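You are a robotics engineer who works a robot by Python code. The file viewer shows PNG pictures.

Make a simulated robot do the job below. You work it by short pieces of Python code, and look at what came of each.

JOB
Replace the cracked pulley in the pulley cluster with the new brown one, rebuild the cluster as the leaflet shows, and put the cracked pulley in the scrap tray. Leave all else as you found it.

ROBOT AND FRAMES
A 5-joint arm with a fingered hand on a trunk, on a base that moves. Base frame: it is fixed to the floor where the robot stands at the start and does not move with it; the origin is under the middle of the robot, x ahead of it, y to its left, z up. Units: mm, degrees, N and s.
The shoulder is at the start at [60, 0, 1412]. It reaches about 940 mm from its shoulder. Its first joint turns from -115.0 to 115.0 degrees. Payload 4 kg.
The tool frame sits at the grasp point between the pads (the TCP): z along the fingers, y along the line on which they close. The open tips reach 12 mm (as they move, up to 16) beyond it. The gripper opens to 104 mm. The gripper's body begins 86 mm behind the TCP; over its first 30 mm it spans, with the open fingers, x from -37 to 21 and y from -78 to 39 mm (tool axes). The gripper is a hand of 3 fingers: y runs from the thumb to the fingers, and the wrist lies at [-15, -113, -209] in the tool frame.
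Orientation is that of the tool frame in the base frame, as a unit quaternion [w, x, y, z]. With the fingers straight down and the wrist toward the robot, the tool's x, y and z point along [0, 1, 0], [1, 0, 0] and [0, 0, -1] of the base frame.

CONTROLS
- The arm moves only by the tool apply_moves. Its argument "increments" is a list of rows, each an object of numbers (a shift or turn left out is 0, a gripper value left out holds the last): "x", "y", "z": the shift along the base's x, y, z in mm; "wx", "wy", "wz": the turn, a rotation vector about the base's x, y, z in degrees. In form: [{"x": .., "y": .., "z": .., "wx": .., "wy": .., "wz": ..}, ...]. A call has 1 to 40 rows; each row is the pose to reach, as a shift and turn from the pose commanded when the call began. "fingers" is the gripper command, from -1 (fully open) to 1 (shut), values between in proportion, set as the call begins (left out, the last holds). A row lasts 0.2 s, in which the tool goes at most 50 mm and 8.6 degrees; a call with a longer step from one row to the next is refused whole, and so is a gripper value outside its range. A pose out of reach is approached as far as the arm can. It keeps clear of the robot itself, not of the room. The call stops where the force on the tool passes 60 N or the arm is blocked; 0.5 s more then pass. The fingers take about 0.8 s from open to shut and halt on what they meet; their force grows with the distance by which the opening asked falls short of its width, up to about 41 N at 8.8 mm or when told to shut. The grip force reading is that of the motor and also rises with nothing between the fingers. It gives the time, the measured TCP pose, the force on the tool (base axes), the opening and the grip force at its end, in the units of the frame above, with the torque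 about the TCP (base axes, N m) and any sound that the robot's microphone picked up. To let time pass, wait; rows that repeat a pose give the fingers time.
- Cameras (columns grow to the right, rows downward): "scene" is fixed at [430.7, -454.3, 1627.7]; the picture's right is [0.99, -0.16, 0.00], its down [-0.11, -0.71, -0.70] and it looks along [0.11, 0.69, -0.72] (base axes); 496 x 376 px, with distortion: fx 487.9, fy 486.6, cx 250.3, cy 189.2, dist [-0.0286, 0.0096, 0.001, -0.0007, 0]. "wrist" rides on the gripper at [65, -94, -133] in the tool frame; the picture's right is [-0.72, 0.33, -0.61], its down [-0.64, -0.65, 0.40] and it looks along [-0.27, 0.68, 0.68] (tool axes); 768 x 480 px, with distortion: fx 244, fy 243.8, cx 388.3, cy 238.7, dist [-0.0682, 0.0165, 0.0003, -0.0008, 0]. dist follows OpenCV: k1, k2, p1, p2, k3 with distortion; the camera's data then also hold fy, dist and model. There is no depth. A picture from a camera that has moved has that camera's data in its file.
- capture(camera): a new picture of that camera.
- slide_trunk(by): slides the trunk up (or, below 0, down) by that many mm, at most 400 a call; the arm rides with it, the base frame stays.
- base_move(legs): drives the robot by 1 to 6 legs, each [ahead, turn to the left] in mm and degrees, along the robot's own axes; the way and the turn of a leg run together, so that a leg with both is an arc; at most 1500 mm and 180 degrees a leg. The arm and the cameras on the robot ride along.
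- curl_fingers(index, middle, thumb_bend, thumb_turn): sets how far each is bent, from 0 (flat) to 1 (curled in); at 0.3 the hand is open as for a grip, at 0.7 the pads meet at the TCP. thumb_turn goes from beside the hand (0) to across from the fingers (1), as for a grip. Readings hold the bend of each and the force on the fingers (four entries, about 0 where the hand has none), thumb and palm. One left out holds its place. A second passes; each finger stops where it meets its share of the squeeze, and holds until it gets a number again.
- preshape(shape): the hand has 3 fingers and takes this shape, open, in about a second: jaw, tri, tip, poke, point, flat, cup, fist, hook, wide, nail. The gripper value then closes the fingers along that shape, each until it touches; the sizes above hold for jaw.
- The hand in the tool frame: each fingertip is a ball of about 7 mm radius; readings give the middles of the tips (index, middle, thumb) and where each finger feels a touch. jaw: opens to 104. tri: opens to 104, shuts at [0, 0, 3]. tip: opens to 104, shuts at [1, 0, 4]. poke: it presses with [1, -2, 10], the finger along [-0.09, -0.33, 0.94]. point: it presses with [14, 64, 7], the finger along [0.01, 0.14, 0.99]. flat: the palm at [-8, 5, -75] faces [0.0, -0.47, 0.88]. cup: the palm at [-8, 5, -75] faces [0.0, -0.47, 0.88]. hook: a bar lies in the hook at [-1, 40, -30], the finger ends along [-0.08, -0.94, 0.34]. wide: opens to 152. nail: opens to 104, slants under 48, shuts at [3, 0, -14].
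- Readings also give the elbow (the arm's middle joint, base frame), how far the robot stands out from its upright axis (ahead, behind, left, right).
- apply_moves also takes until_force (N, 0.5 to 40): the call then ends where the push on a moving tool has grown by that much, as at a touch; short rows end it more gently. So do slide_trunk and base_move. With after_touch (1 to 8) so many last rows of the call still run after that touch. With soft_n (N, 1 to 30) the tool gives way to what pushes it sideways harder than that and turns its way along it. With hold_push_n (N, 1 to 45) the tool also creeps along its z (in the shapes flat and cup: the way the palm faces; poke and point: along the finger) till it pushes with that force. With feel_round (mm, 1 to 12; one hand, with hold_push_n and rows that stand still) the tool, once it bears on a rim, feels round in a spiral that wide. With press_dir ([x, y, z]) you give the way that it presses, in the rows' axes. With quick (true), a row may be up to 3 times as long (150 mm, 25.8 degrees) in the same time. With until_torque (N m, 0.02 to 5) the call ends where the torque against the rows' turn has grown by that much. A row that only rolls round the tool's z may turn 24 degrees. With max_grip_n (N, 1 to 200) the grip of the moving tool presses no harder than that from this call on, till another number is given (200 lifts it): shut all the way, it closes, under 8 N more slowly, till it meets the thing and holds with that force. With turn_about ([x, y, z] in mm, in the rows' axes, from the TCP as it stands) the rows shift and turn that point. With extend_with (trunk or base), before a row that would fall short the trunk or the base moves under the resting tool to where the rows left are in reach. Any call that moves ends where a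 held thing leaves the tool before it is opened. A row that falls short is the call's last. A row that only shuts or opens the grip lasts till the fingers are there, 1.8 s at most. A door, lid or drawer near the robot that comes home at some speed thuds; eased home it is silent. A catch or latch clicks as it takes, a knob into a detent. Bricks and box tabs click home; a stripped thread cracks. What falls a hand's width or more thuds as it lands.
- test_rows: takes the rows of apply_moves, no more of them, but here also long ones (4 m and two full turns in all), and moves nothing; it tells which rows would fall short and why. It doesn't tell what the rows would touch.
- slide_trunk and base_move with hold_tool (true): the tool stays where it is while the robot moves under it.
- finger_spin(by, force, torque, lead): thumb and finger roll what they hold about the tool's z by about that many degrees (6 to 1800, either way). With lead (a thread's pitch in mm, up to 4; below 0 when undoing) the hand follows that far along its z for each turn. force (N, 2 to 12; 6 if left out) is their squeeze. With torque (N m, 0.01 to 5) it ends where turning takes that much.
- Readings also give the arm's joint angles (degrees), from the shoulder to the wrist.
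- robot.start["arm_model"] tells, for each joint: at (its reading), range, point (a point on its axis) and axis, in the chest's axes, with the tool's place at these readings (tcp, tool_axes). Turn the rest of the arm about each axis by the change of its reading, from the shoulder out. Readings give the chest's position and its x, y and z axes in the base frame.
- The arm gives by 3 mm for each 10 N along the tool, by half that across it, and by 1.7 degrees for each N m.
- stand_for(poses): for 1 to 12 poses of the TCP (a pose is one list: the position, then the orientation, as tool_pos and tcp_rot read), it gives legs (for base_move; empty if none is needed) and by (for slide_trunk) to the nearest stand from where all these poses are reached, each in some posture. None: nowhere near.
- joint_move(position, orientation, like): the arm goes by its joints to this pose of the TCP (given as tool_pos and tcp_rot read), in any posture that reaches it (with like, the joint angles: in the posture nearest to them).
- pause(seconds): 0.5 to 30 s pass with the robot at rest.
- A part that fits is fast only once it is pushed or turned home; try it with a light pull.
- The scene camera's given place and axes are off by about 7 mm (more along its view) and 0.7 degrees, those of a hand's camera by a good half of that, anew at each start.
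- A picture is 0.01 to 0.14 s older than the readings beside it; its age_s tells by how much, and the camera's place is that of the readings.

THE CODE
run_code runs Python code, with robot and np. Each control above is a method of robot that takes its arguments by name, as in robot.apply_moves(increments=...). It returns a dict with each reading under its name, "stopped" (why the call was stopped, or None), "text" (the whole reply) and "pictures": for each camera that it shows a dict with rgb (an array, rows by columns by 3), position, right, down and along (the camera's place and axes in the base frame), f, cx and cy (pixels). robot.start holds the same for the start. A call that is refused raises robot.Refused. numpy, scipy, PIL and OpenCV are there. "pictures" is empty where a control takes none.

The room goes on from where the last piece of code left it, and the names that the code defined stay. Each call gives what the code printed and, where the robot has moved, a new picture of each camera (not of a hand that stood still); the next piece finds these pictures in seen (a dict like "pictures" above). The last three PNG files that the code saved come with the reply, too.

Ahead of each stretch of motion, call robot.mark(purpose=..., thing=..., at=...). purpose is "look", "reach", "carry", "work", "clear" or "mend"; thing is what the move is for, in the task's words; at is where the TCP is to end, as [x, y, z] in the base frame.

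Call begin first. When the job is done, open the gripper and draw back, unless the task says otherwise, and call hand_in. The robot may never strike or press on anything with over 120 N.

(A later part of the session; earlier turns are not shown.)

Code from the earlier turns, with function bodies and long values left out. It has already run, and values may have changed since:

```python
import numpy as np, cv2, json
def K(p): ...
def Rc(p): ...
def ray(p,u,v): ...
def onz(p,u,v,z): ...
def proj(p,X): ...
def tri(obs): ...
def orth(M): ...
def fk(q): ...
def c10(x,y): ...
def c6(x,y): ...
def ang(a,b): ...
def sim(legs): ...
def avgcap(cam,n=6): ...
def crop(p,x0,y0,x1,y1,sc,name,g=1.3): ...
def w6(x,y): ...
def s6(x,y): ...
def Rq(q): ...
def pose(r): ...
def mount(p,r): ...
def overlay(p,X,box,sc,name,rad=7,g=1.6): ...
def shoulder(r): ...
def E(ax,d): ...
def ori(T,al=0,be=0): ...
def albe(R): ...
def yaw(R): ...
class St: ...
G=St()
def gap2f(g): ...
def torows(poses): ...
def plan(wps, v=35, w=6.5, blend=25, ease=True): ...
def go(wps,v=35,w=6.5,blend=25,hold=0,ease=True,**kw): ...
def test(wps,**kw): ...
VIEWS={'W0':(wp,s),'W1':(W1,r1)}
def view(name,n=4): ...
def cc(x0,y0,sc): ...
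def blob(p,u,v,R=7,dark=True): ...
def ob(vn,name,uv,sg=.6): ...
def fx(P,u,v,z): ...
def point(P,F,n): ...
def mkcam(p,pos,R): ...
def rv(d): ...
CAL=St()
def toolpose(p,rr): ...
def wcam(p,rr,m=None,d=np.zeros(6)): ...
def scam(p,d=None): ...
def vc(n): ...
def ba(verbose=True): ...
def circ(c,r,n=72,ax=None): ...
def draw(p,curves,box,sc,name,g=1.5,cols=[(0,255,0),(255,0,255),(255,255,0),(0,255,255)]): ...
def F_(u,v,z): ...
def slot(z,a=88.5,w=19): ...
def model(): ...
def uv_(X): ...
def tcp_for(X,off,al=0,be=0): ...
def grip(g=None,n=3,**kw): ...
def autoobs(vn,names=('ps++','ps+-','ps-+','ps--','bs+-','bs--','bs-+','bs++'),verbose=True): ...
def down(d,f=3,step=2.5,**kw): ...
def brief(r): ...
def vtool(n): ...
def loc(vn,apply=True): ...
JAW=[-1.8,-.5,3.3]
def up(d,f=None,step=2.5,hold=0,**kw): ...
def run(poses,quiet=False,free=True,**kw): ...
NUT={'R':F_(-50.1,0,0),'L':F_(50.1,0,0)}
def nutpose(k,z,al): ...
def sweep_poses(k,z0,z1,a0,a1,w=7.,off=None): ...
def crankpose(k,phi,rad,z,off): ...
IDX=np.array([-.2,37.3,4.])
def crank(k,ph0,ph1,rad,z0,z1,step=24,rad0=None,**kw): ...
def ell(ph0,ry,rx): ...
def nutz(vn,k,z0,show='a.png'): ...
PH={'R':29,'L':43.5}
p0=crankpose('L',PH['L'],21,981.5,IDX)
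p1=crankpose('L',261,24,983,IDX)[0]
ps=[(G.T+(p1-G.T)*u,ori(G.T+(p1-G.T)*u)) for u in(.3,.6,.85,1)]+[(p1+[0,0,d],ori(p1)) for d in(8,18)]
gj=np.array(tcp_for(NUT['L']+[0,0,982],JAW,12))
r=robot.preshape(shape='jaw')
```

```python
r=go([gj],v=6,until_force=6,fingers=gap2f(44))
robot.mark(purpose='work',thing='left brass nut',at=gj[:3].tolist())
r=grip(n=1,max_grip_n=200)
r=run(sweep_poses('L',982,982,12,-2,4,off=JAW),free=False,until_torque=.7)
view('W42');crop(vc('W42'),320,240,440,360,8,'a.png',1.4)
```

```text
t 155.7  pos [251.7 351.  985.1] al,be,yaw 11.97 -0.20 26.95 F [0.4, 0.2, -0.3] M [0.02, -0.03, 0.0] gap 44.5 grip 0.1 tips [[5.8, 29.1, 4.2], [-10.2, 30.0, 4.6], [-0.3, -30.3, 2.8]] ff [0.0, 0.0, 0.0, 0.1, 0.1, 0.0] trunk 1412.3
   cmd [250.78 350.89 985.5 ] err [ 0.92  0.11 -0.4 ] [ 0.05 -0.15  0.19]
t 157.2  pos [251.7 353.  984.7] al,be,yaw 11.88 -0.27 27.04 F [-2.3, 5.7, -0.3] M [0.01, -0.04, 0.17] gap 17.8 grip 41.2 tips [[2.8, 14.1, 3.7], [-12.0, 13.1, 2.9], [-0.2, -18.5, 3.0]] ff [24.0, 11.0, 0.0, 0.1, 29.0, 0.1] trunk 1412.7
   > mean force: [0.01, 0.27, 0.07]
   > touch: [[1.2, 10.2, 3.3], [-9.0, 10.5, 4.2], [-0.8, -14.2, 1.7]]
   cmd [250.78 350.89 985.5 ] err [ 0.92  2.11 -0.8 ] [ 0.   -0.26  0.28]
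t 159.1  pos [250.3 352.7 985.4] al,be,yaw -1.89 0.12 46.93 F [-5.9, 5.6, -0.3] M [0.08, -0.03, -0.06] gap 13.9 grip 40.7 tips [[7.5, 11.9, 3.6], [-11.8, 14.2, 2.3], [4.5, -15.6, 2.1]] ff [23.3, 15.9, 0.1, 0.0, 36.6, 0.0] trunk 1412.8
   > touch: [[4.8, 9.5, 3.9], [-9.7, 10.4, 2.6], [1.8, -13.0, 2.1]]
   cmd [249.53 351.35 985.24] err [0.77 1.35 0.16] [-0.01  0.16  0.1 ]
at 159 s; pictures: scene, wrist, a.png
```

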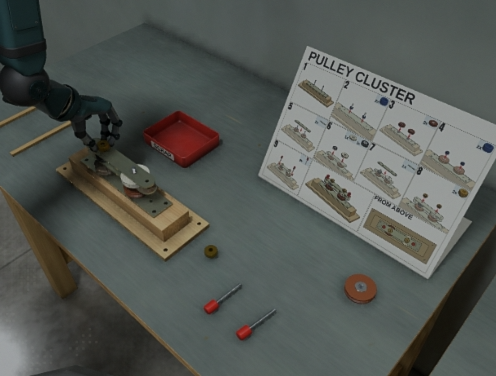

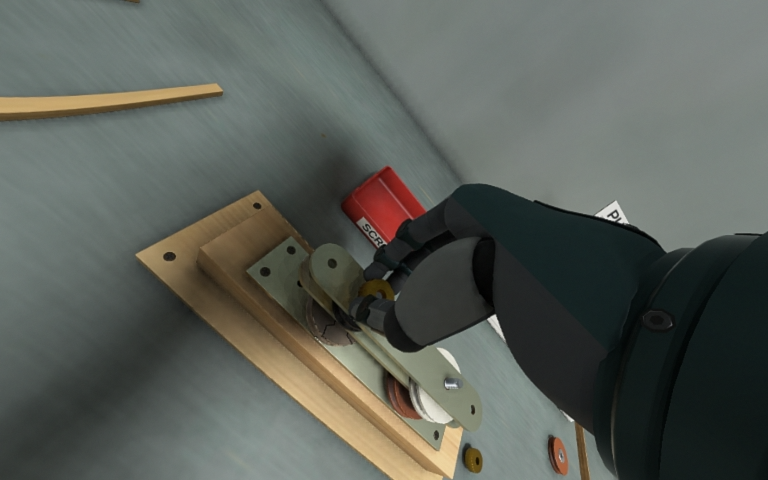

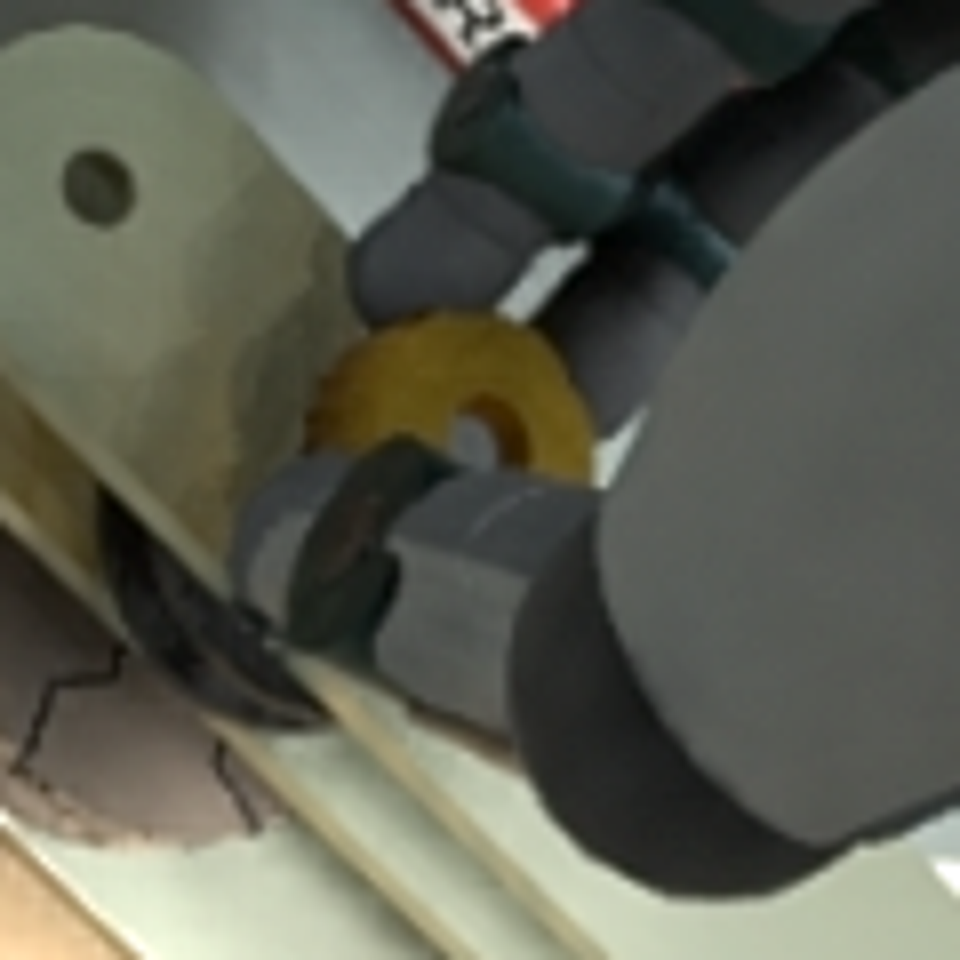

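```python
r=run(sweep_poses('L',982,982.3,-2,-16,4,off=[-3.,-.5,3.3]),free=False,until_torque=.7)
view('W43');crop(vc('W43'),320,240,440,360,8,'a.png',1.4)
```

```text
t 160.9  pos [249.3 359.7 985.2] al,be,yaw -16.09 -0.51 66.66 F [-9.6, 23.6, 0.8] M [0.07, 0.08, 0.02] gap 5.8 grip 40.5 tips [[5.3, 3.6, 0.8], [-6.5, 8.7, 3.4], [11.4, 3.1, -3.1]] ff [35.1, 12.9, 0.0, 0.1, 0.0, 0.0] trunk 1412.1
   > touch: [[4.9, 0.9, 2.8], [-7.5, 3.8, 3.3], -]
   cmd [249.3 359.7 985.2] err [0. 0. 0.] [0. 0. 0.]
at 161 s; pictures: scene, wrist, a.png
```

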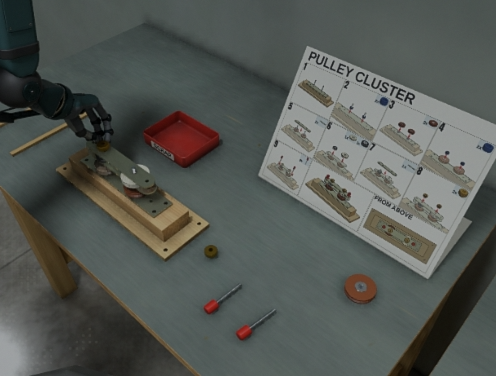

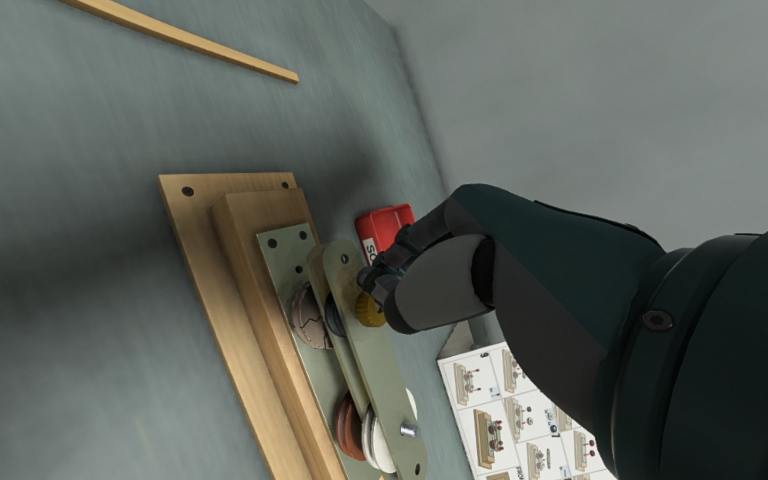

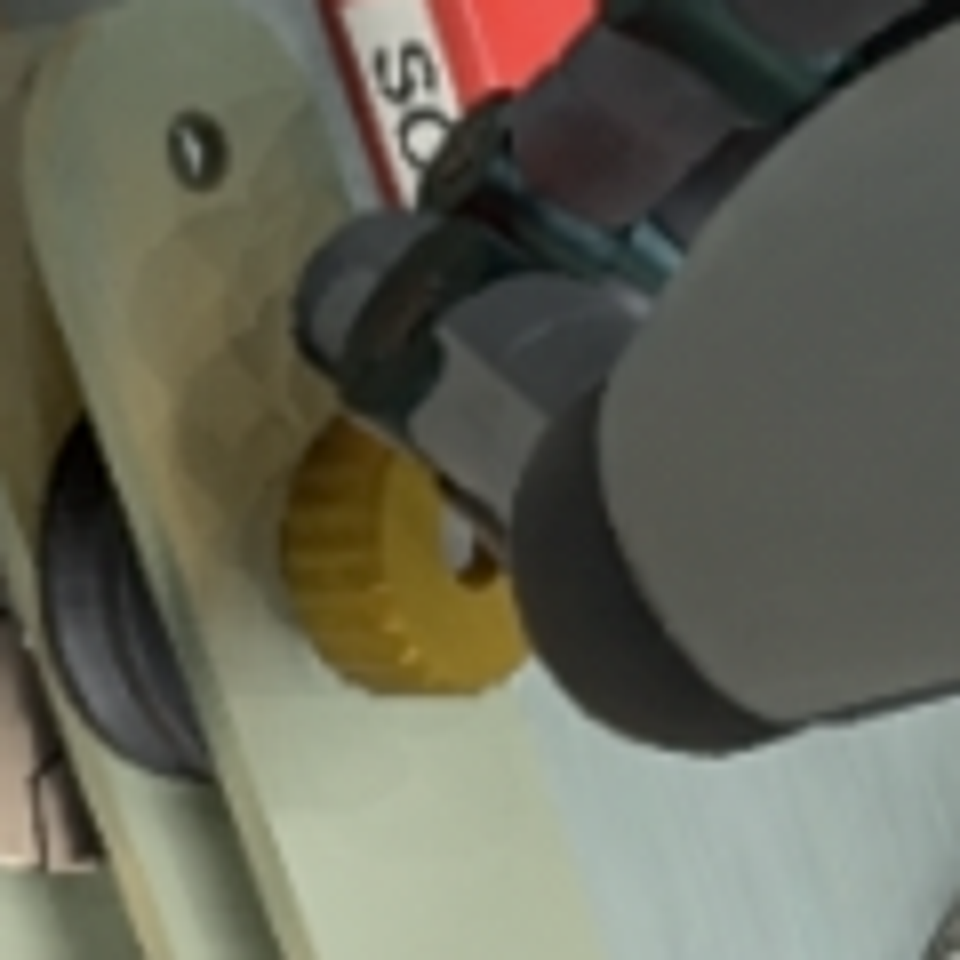

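```python
print(G.T)
robot.mark(purpose='mend',thing='left brass nut',at=[251,350,1003])
r=run([(G.T+[0,0,d],G.R.copy()) for d in(8,15,19,19)],free=False,fingers=gap2f(50))
r=robot.preshape(shape='tip');G.r=r
OFFL=[3.2,-.6,3.4]
gp=np.array(tcp_for(NUT['L']+[0,0,981.8],OFFL,16))
r=go([gp+[0,0,18,0,0]],fingers=gap2f(38))
view('W44');z=nutz('W44','L',986.3,'a.png')
```

```text
[247.3  351.64 984.65]
t 162.2  pos [ 247.3  353.7 1005.3] al,be,yaw -15.80 -0.23 66.51 F [-0.2, -0.4, -0.4] M [-0.04, 0.01, 0.01] gap 50.6 grip 0.0 tips [[6.3, 31.5, 4.1], [-11.3, 32.2, 4.0], [-0.4, -34.4, 2.4]] ff [0.0, 0.1, 0.0, 0.1, 0.0, 0.0] trunk 1411.3
   cmd [ 247.3   351.64 1003.65] err [0.   2.06 1.65] [ 0.3   0.09 -0.14]
t 165.7  pos [ 253.4  345.9 1004.3] al,be,yaw 16.17 -0.18 20.96 F [0.5, -0.4, 0.2] M [0.0, 0.01, -0.02] gap 38.9 grip 0.1 tips [[-0.3, 25.6, 3.7], [-9.1, -4.0, -46.3], [0.1, -26.8, 2.6]] ff [0.1, 0.0, 0.1, 0.0, 0.0, 0.0] trunk 1411.2
   cmd [ 252.74  346.09 1002.61] err [ 0.66 -0.19  1.69] [ 0.18 -0.09  0.03]
loc W44 6 [ 252.89  346.51 1003.43] vs cmd [0.15 0.42 0.82] [ 0.06 -0.1   0.08]
nut top 987.28 res px [0.73 0.61]
at 166 s; pictures: scene, wrist, a.png
```

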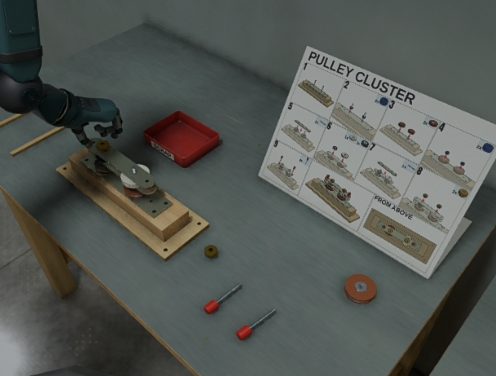

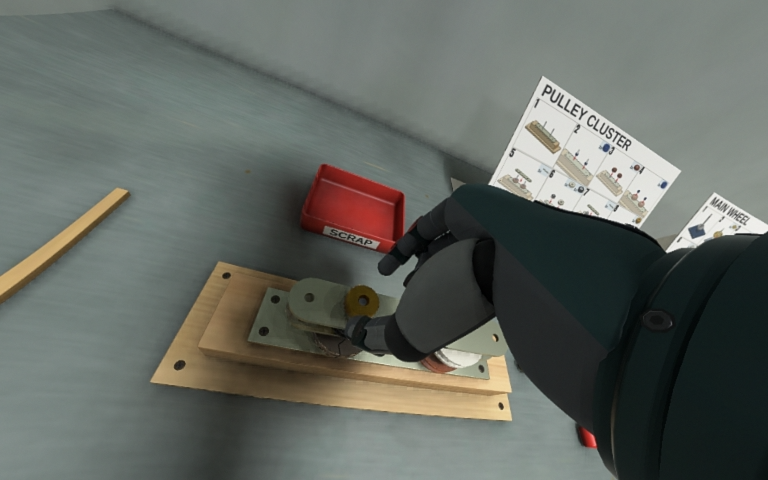

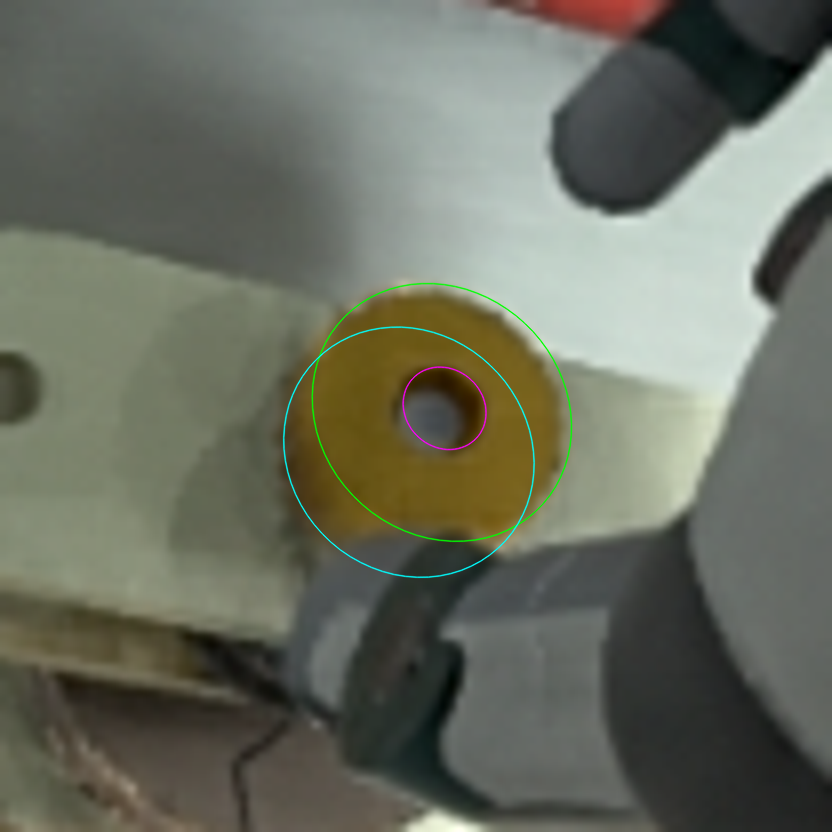

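```python
def nuttorque(k):
    T,R=G.Tm,G.Rm;F=np.array(G.r['force']);M=np.array(G.r['wrist_torque']);rr=(NUT[k]+[0,0,982]-T)/1000
    print('torque about nut %.3f'%(M-np.cross(rr,F))[2],'nut in tool',R.T@rr*1000)
G.T=G.T+[.15,.4,.8]
r=go([gp],v=7,until_force=6)
robot.mark(purpose='work',thing='left brass nut',at=gp[:3].tolist())
r=grip(n=1,max_grip_n=36);nuttorque('L')
r=run(sweep_poses('L',981.8,981.8,16,1,4,off=OFFL),free=False,until_torque=.7);nuttorque('L')
view('W45');crop(vc('W45'),320,240,440,360,8,'a.png',1.4)
```

```text
t 167.1  pos [251.9 345.9 983.2] al,be,yaw 16.08 -0.25 20.95 F [0.5, -0.1, -0.2] M [0.01, 0.01, 0.0] gap 38.9 grip 0.1 tips [[-0.3, 25.6, 3.7], [-9.1, -4.0, -46.3], [0.1, -26.8, 2.6]] ff [0.0, 0.0, 0.1, 0.0, 0.1, 0.0] trunk 1411.2
   cmd [252.44 346.09 983.99] err [-0.54 -0.19 -0.79] [ 0.13 -0.16  0.03]
t 168.4  pos [251.8 345.8 982.9] al,be,yaw 16.10 -0.09 20.97 F [-0.3, -0.9, -0.2] M [0.02, 0.03, 0.02] gap 22.0 grip 35.6 tips [[1.7, 15.7, 3.3], [-9.3, -4.2, -49.0], [-0.2, -18.2, 1.9]] ff [23.7, 0.1, 0.1, 0.1, 24.7, 0.1] trunk 1411.2
   > mean force: [-0.32, 0.05, 0.29]
   > touch: [[-0.2, 12.2, 3.3], -, [0.4, -12.9, 2.1]]
   cmd [252.44 346.09 983.99] err [-0.64 -0.29 -1.09] [ 0.1  -0.    0.05]
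torque about nut 0.018 nut in tool [3.65 0.25 1.99]
t 170.3  pos [255.2 345.7 983.8] al,be,yaw 1.08 0.11 41.33 F [3.9, -8.9, -0.3] M [-0.01, -0.02, -0.13] gap 18.0 grip 36.0 tips [[0.2, 15.2, 3.9], [-7.9, -1.8, -57.7], [0.8, -15.7, 2.6]] ff [30.9, 0.0, 0.0, 0.0, 30.6, 0.0] trunk 1411.7
   > touch: [[1.8, 11.8, 2.7], -, [2.0, -11.5, 2.3]]
   cmd [253.2  347.64 985.14] err [ 2.   -1.94 -1.34] [-0.01  0.14 -0.3 ]
torque about nut -0.156 nut in tool [ 6.   -0.84  1.92]
at 170 s; pictures: scene, wrist, a.png
```

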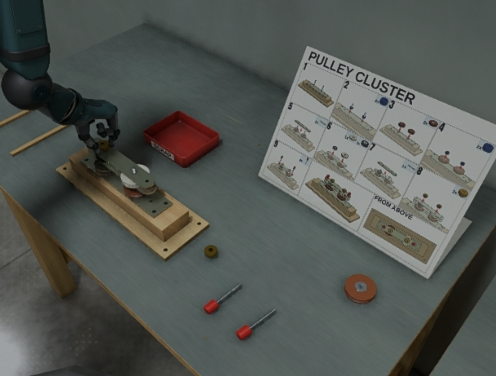

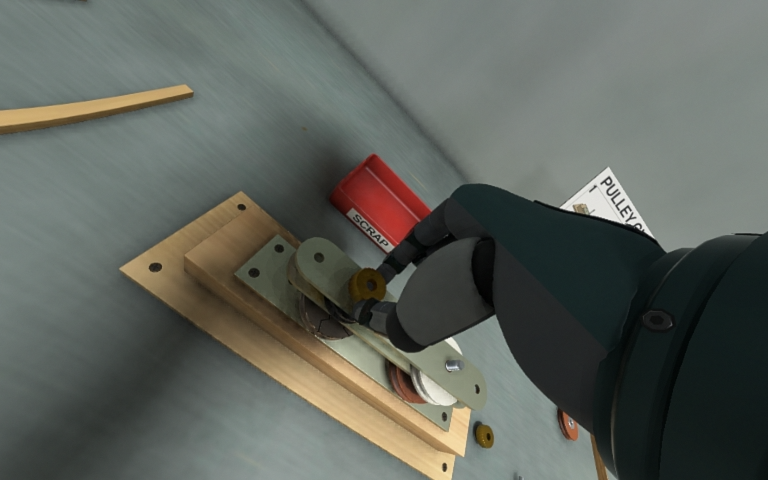

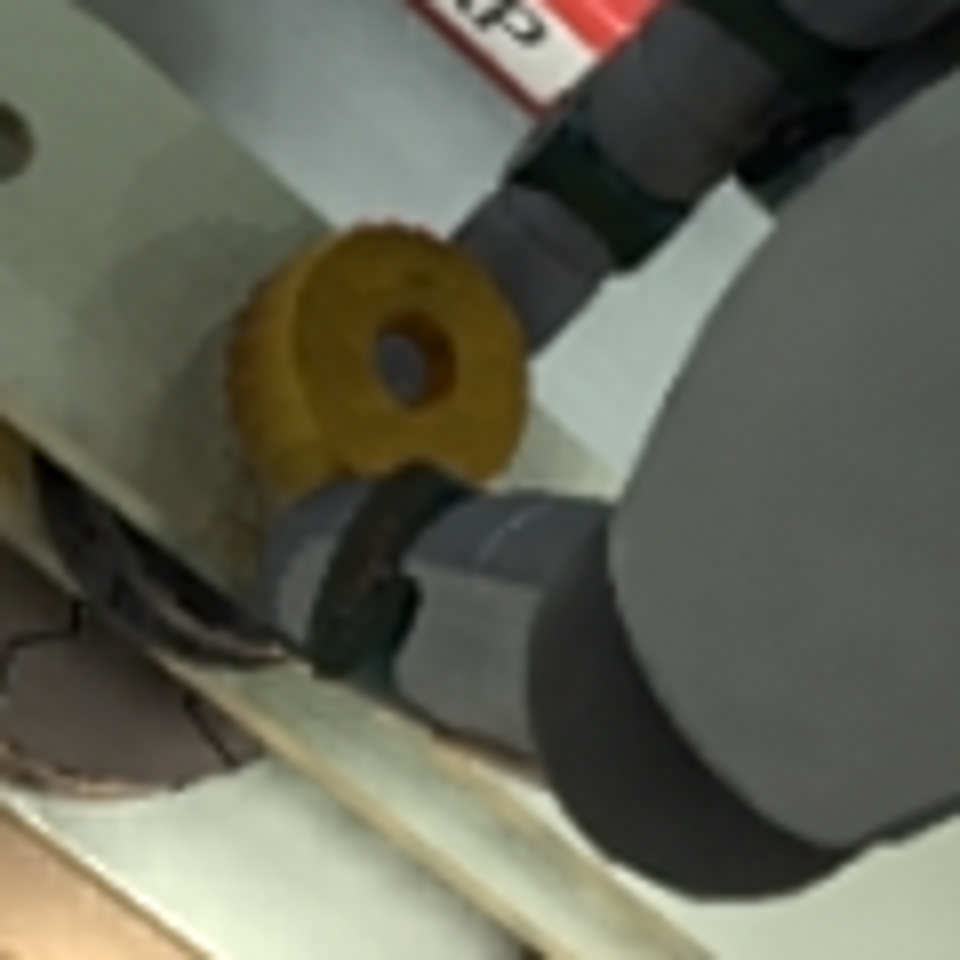

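```python
r=run(sweep_poses('L',981.8,982,1,-15,4,off=[2.2,-.6,3.4]),free=False,until_torque=.7);nuttorque('L')
view('W46');crop(vc('W46'),320,240,440,360,8,'a.png',1.4)
```

```text
t 172.2 STOP pos [264.6 360.4 985.2] al,be,yaw -12.72 -1.28 61.01 F [9.2, 11.2, -3.8] M [0.01, -0.04, 0.0] gap 7.4 grip 35.8 tips [[2.2, 0.4, -0.5], [-8.1, -1.9, -59.3], [-5.0, 10.3, -7.3]] ff [22.5, 0.0, 0.0, 0.0, 0.0, 0.0] trunk 1411.6
   > touch: [[1.9, 0.9, -3.0], -, -]
   > stopped in row 7: the held thing left the tool; the commanded pose is now the measured one
   cmd [264.6 360.4 985.2] err [0. 0. 0.] [0. 0. 0.]
torque about nut 0.058 nut in tool [  7.51 -16.24   1.21]
at 172 s; pictures: scene, wrist, a.png
```

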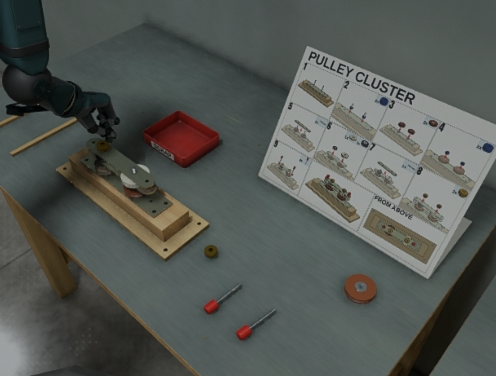

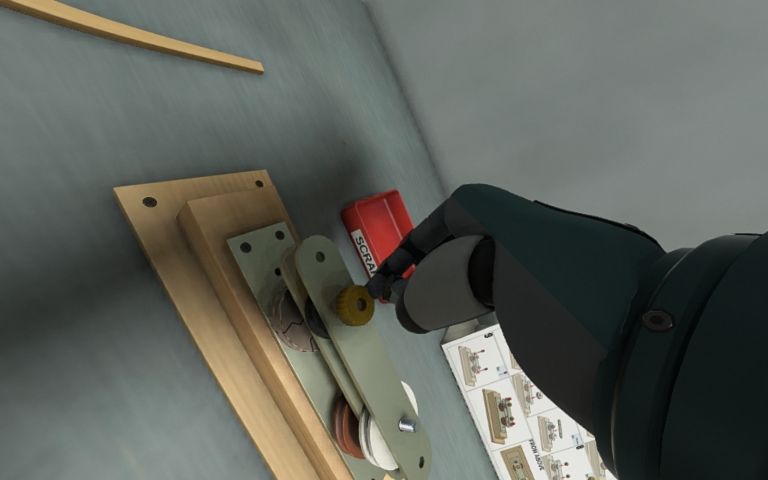

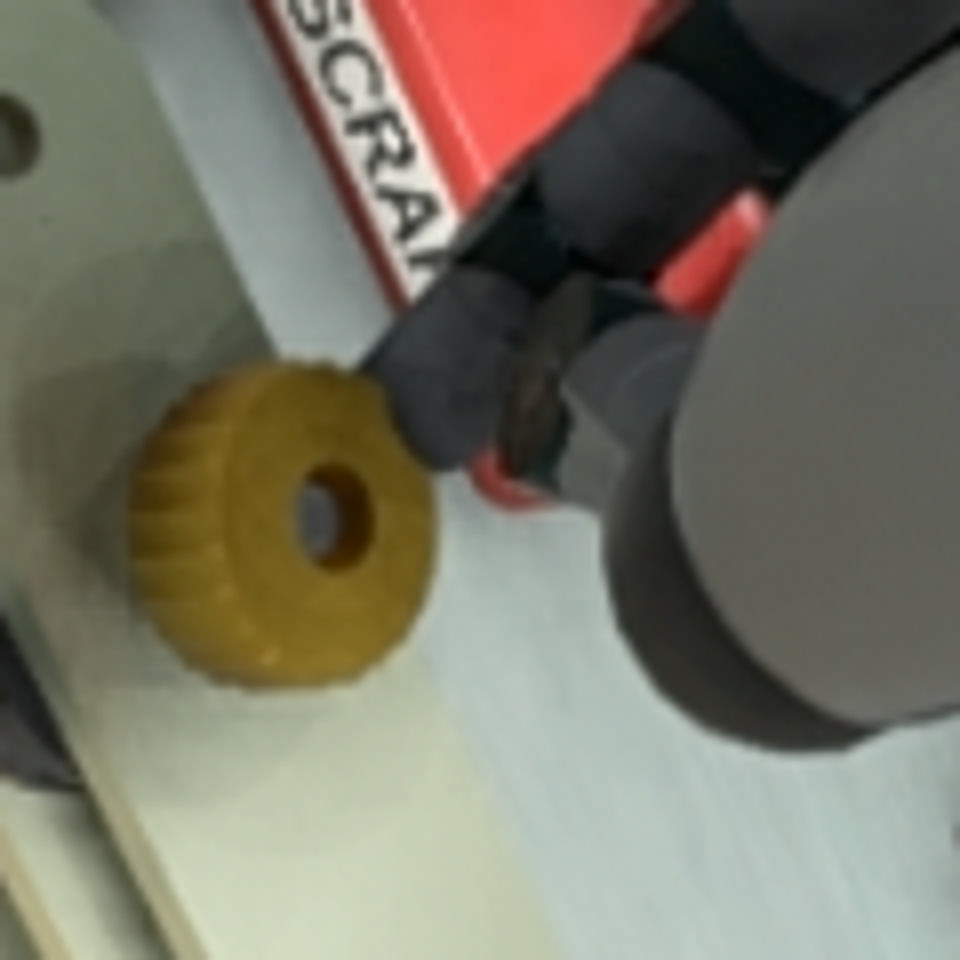

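```python
robot.mark(purpose='work',thing='left brass nut',at=[239,339,986])
p0=crankpose('L',PH['L'],22,981.7,IDX)
r=go([list(G.T+[0,0,16])+[-12,0],list(p0[0]+[0,0,16])+[0,0],list(p0[0])+[0,0]],v=14,blend=8,fingers=gap2f(60),max_grip_n=10)
view('W47');z=nutz('W47','L',986.3,'a.png');loc('W47',True)
r=crank('L',PH['L'],PH['L']+360,ell(PH['L'],11,16),981.5,982.3,step=24,until_force=13);nuttorque('L')
view('W48');z=nutz('W48','L',987,'b.png')
```

```text
t 174.3  pos [235.2 335.4 988.2] al,be,yaw -0.09 0.21 43.69 F [1.5, 1.4, 0.6] M [0.04, -0.01, -0.01] gap 61.9 grip 0.0 tips [[0.3, 38.7, 4.1], [-8.8, -4.0, -47.1], [0.4, -38.5, 2.2]] ff [2.8, 0.0, 0.0, 0.1, 0.0, 0.0] trunk 1412.0
   > touch: [[-0.4, 35.2, 4.0], -, -]
   cmd [235.2 335.4 988.2] err [0. 0. 0.] [0. 0. 0.]
loc W47 6 [234.93 334.14 988.54] vs cmd [-0.27 -1.26  0.34] [-0.1  -0.07  0.08]
nut top 985.92 res px [0.24 0.46]
loc W47 6 [234.93 334.14 988.54] vs cmd [-0.27 -1.26  0.34] [-0.1  -0.07  0.08]
t 176.8 STOP pos [204.8 321.  985.2] al,be,yaw 0.12 0.30 44.72 F [-9.3, 2.4, 1.0] M [0.05, -0.05, 0.32] gap 59.4 grip 0.1 tips [[0.8, 36.2, 4.0], [-8.8, -4.0, -47.1], [0.4, -38.5, 2.2]] ff [9.9, 0.0, 0.0, 0.0, 0.1, 0.0] trunk 1411.6
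   > touch: [[-2.7, 42.5, 4.3], -, -]
   > stopped in row 9: the force on the tool changed by as much as was asked; the commanded pose now lies on the row's line, as far along as the tool got
   cmd [211.74 322.54 985.81] err [-6.94 -1.54 -0.61] [-0.12  0.3   0.04]
torque about nut -0.057 nut in tool [-11.84  52.73   2.9 ]
loc W48 6 [204.55 320.15 985.14] vs cmd [-7.19 -2.39 -0.67] [-0.07  0.16  0.04]
nut top 987.11 res px [-3.03 -5.42]
at 177 s; pictures: scene, wrist, a.png, b.png
```

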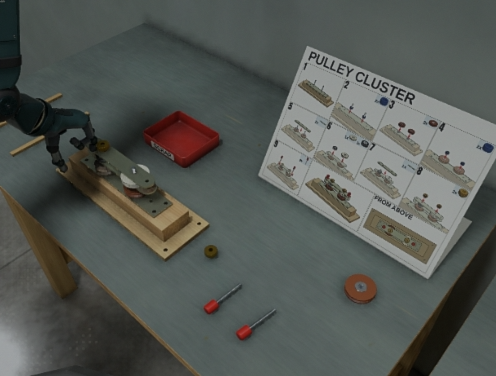

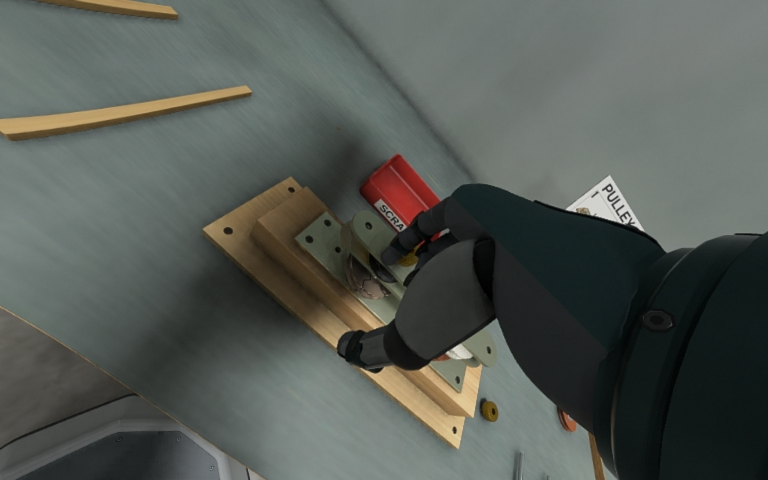

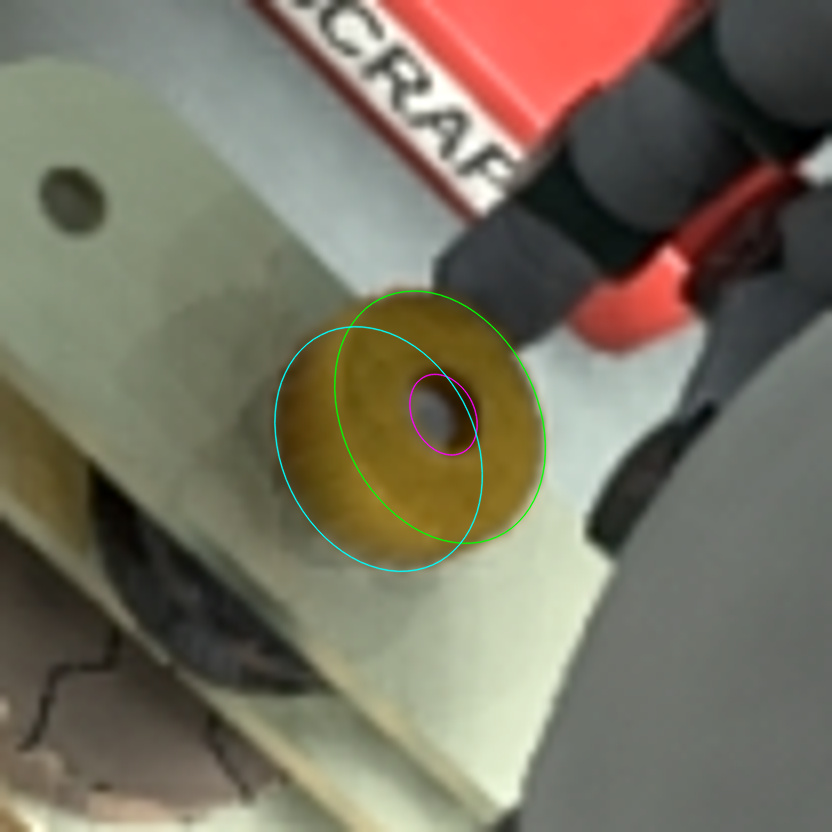

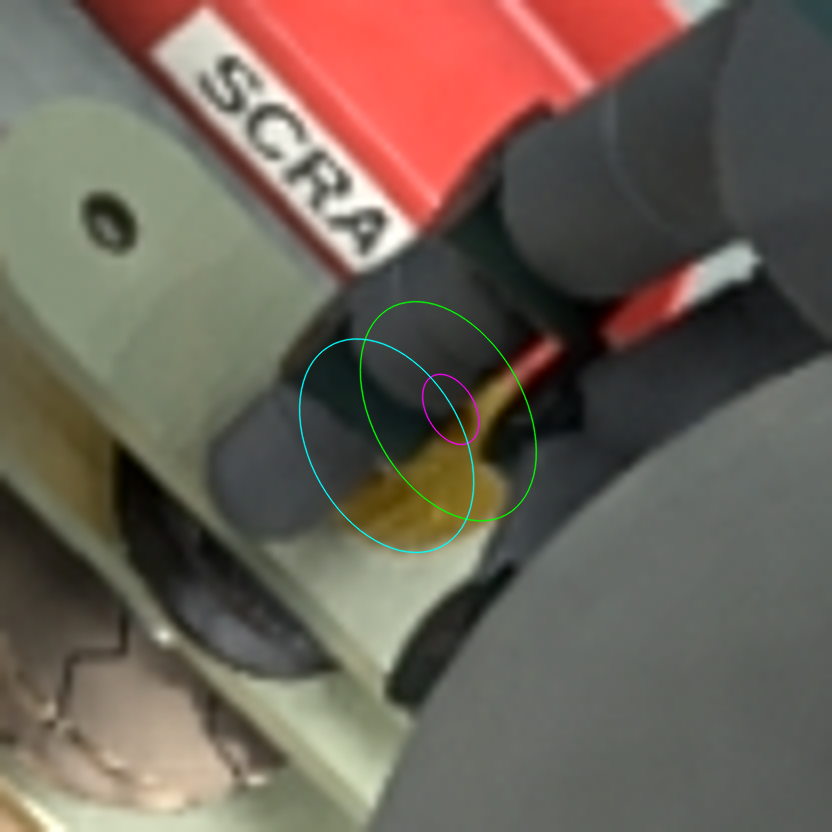

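```python
def rect(p,c,half,res=.1):
    n=int(2*half/res);xs=(np.arange(n)-n/2+.5)*res;X,Y=np.meshgrid(xs,-xs)
    P=np.c_[X.ravel()+c[0],Y.ravel()+c[1],np.full(n*n,c[2])];uv=proj(p,P).reshape(n,n,2).astype(np.float32)
    return cv2.remap(p['rgb'],uv[...,0],uv[...,1],cv2.INTER_CUBIC)
for v_ in('W46',): autoobs(v_,verbose=False);Tsave=G.T.copy();G.T=toolpose(*VIEWS[v_])[0];loc(v_,False);G.T=Tsave
def tile(names,k,zs):
    out=[]
    for v_,z in zip(names,zs):
        a=rect(vc(v_),NUT[k]+[0,0,z],15).astype(np.float32)[...,:2].mean(2)
        yy,xx=np.mgrid[:300,:300];rr=np.hypot(xx-150,yy-150);m=((rr>52)&(rr<115)).astype(np.float32)
        bg=cv2.GaussianBlur(a*m,(0,0),28)/(cv2.GaussianBlur(m,(0,0),28)+1e-6)
        b=np.clip(128+(a/bg-1)*900,0,255).astype(np.uint8);cv2.putText(b,v_,(5,20),0,.7,255,2);out.append(b)
    return np.hstack(out)
A=tile(['W1','W32','W39','W41','W47'],'L',[986.2]*5);B=tile(['W14','W25','W27','W28','W29'],'R',[986.2,986.4,987.2,989,990.6])
cv2.imwrite('a.png',np.vstack([A,B]))
```

```text
loc W46 4 [264.59 349.95 983.18] vs cmd [-0.02 -9.51 -2.55] [-5.05 -6.51 10.77]
at 177 s; pictures: a.png
```

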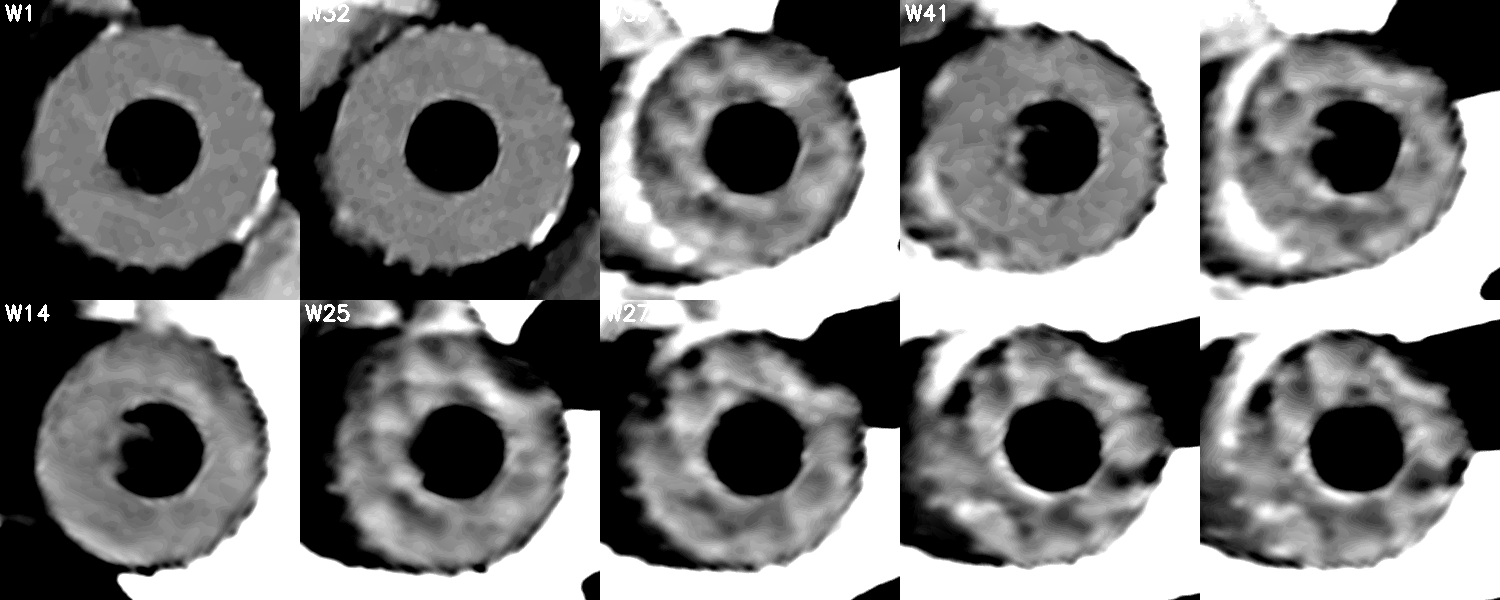

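```python
def loc0(vn):
    Ts,Rs=G.T.copy(),G.R.copy();G.T,G.R=toolpose(*VIEWS[vn]);CAL.v.pop(vn,None);autoobs(vn,verbose=False);loc(vn,False);G.T,G.R=Ts,Rs
for v_ in('W46','W43','W45','W34'): loc0(v_)
def unwrap(vn,k,zt):
    p=vc(vn);a=np.radians(np.arange(90,330,.2));zs=np.linspace(zt+1,zt-11,70);A_,Z=np.meshgrid(a,zs)
    P=np.c_[NUT[k][0]+12.3*np.cos(A_.ravel()),NUT[k][1]+12.3*np.sin(A_.ravel()),Z.ravel()];uv=proj(p,P).reshape(70,-1,2).astype(np.float32)
    g=cv2.remap(p['rgb'],uv[...,0],uv[...,1],cv2.INTER_CUBIC).astype(np.float32)[...,:2].mean(2)
    b=np.clip(128+(g/cv2.GaussianBlur(g,(0,0),sigmaX=30,sigmaY=3)-1)*700,0,255).astype(np.uint8);cv2.putText(b,vn,(5,20),0,.7,255,2)
    for x in range(0,1200,50): b[:4,x]=255
    return b
cv2.imwrite('a.png',np.vstack([unwrap(v_,'L',986.2) for v_ in('W2','W4','W10','W32','W39','W40','W41','W43','W44','W45','W46','W47','W48')]))
```

```text
loc W46 4 [264.63 359.86 986.24] vs cmd [0.02 0.39 0.5 ] [0.01 0.03 0.01]
loc W43 4 [247.93 359.31 985.51] vs cmd [-1.16  0.19 -0.18] [-0.    0.03  0.03]
loc W45 6 [254.84 344.37 983.93] vs cmd [ 0.33 -0.27 -0.01] [-0.02 -0.01 -0.02]
loc W34 2 [445.29 126.35 872.62] vs cmd [ 0.59 -0.72 -0.59] [-0.02  0.    0.04]
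at 177 s; pictures: a.png
```

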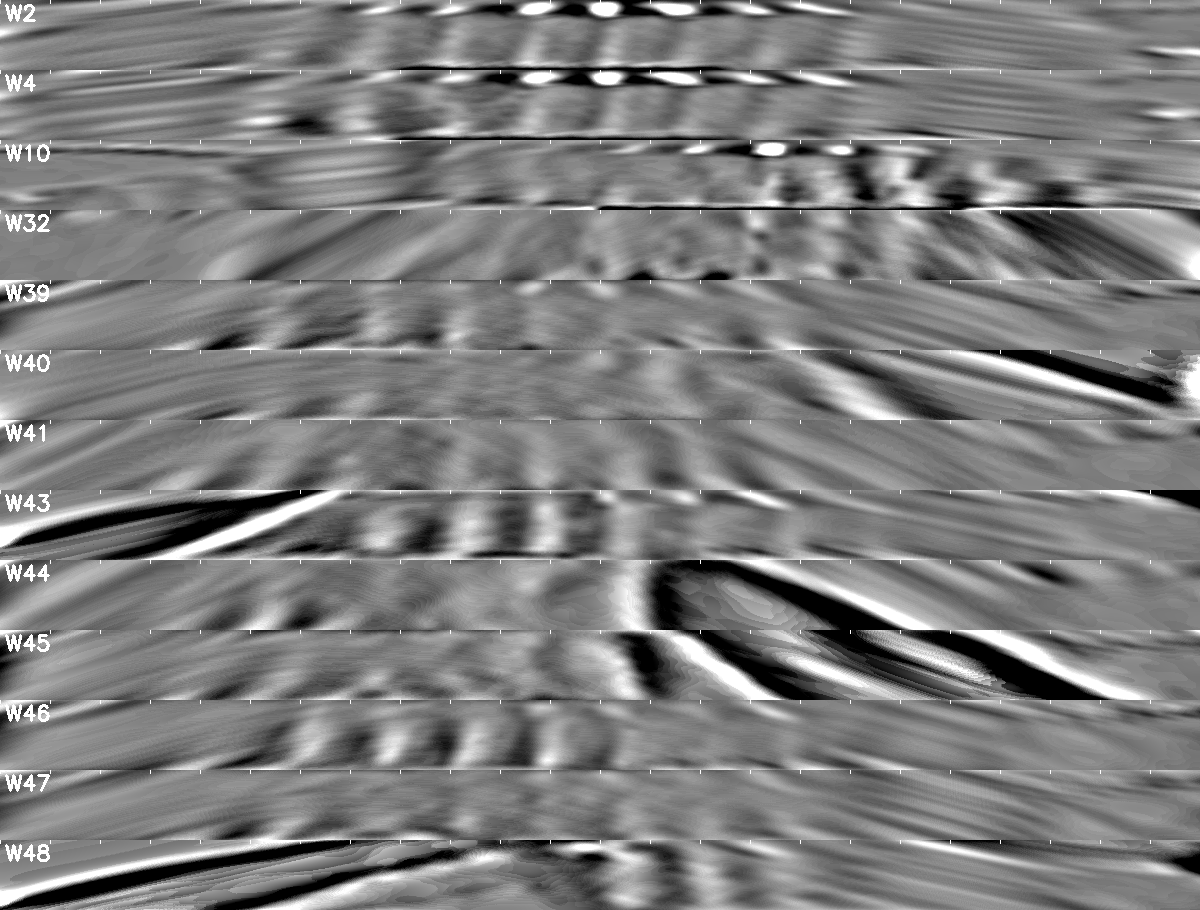

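```python
robot.mark(purpose='mend',thing='left brass nut',at=[252,348,1003])
G.T=np.array([208.5,320.5,985.5])
OFFL=[1.5,-.6,3.4]
gp=np.array(tcp_for(NUT['L']+[0,0,981.8],OFFL,8))
r=go([list(G.T+[-6,0,8])+[0,0],list(G.T+[-4,2,19])+[0,0],gp+[0,0,18,0,0]],v=14,blend=5,fingers=gap2f(50))
view('W49');loc0('W49');G.T=vtool('W49')[0]*.7+G.T*.3
r=go([gp],v=7,until_force=6,fingers=gap2f(38))
view('W50');loc0('W50');G.T=vtool('W50')[0]*.7+G.T*.3;print(G.T,gp)
```

```text
t 178.9  pos [ 253.5  346.3 1003.2] al,be,yaw 8.44 0.72 30.65 F [-0.2, -0.4, -0.4] M [-0.03, -0.01, 0.0] gap 48.8 grip 0.0 tips [[-0.2, 31.7, 4.0], [-8.7, -5.0, -47.6], [0.1, -32.8, 2.7]] ff [0.1, 0.1, 0.0, 0.0, 0.0, 0.0] trunk 1411.8
   cmd [ 252.4   347.92 1003.01] err [ 1.1  -1.62  0.19] [ 0.    0.67 -0.85]
loc W49 6 [ 253.26  345.77 1003.03] vs cmd [ 0.08 -0.31 -0.13] [-0.02 -0.01 -0.05]
t 180.8  pos [252.  349.9 983.7] al,be,yaw 8.69 0.72 30.81 F [0.2, -0.4, 0.2] M [0.04, -0.03, -0.01] gap 39.1 grip 0.1 tips [[-0.1, 26.1, 3.8], [-8.6, -4.2, -46.2], [-0.8, -26.7, 3.6]] ff [0.0, 0.0, 0.1, 0.0, 0.0, 0.1] trunk 1411.8
   cmd [252.1  348.64 984.71] err [-0.1   1.26 -1.01] [ 0.18  0.78 -0.72]
loc W50 6 [252.38 348.72 984.35] vs cmd [0.18 0.36 0.2 ] [-0.01 -0.02  0.06]
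[252.29 348.7  984.46] [252.12 348.32 984.96   8.     0.  ]
at 181 s; pictures: scene, wrist
```

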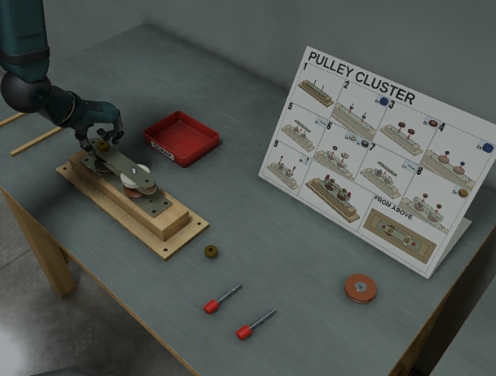

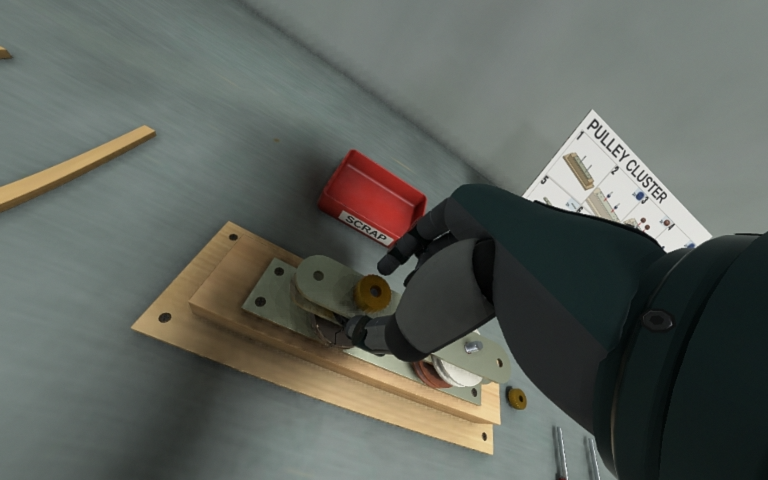

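```python
G.R=vtool('W50')[1]
def stroke(k,z,a0,a1,x0,x1,n):
    out=[]
    for j in range(1,n+1):
        u=j/n;p=tcp_for(NUT[k]+[0,0,z],[x0+(x1-x0)*u,-.6,3.4],a0+(a1-a0)*u);out.append((np.array(p[:3]),ori(p[:3],p[3])))
    return out
robot.mark(purpose='work',thing='left brass nut',at=gp[:3].tolist())
r=grip(n=1,max_grip_n=200);nuttorque('L')
ps=stroke('L',981.8,8.5,-2,1.5,-3.5,5)
r=run(ps+[ps[-1]],free=False);nuttorque('L')
view('W51');crop(vc('W51'),320,240,440,360,8,'a.png',1.4)
```

```text
t 182.5  pos [252.4 347.9 984. ] al,be,yaw 8.60 0.67 30.65 F [-2.3, 0.5, 0.6] M [0.02, -0.02, -0.04] gap 17.4 grip 41.1 tips [[0.9, 16.0, 3.6], [-7.9, -2.4, -53.3], [1.4, -17.6, 2.6]] ff [35.5, 0.1, 0.0, 0.0, 38.0, 0.0] trunk 1411.8
   > mean force: [-0.34, -0.24, 0.01]
   > touch: [[0.6, 11.3, 4.4], -, [0.1, -13.7, 1.7]]
   cmd [252.29 348.7  984.46] err [ 0.11 -0.8  -0.46] [ 0.06  0.04 -0.23]
torque about nut -0.043 nut in tool [ 2.13 -0.63  2.35]
t 184.2  pos [247.7 353.5 984.9] al,be,yaw -2.00 -0.54 46.94 F [-0.5, -2.7, 0.0] M [0.04, -0.04, -0.1] gap 17.8 grip 40.9 tips [[0.9, 16.0, 3.6], [-7.8, -2.2, -57.4], [-0.3, -15.9, 2.1]] ff [32.5, 0.1, 0.0, 0.1, 34.8, 0.0] trunk 1412.3
   > touch: [[0.0, 12.7, 3.2], -, [-2.5, -11.8, 2.2]]
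   cmd [248.34 352.58 985.08] err [-0.64  0.92 -0.18] [ 0.4  -0.37 -0.12]
torque about nut -0.090 nut in tool [-4.61 -0.85  3.06]
at 184 s; pictures: scene, wrist, a.png
```

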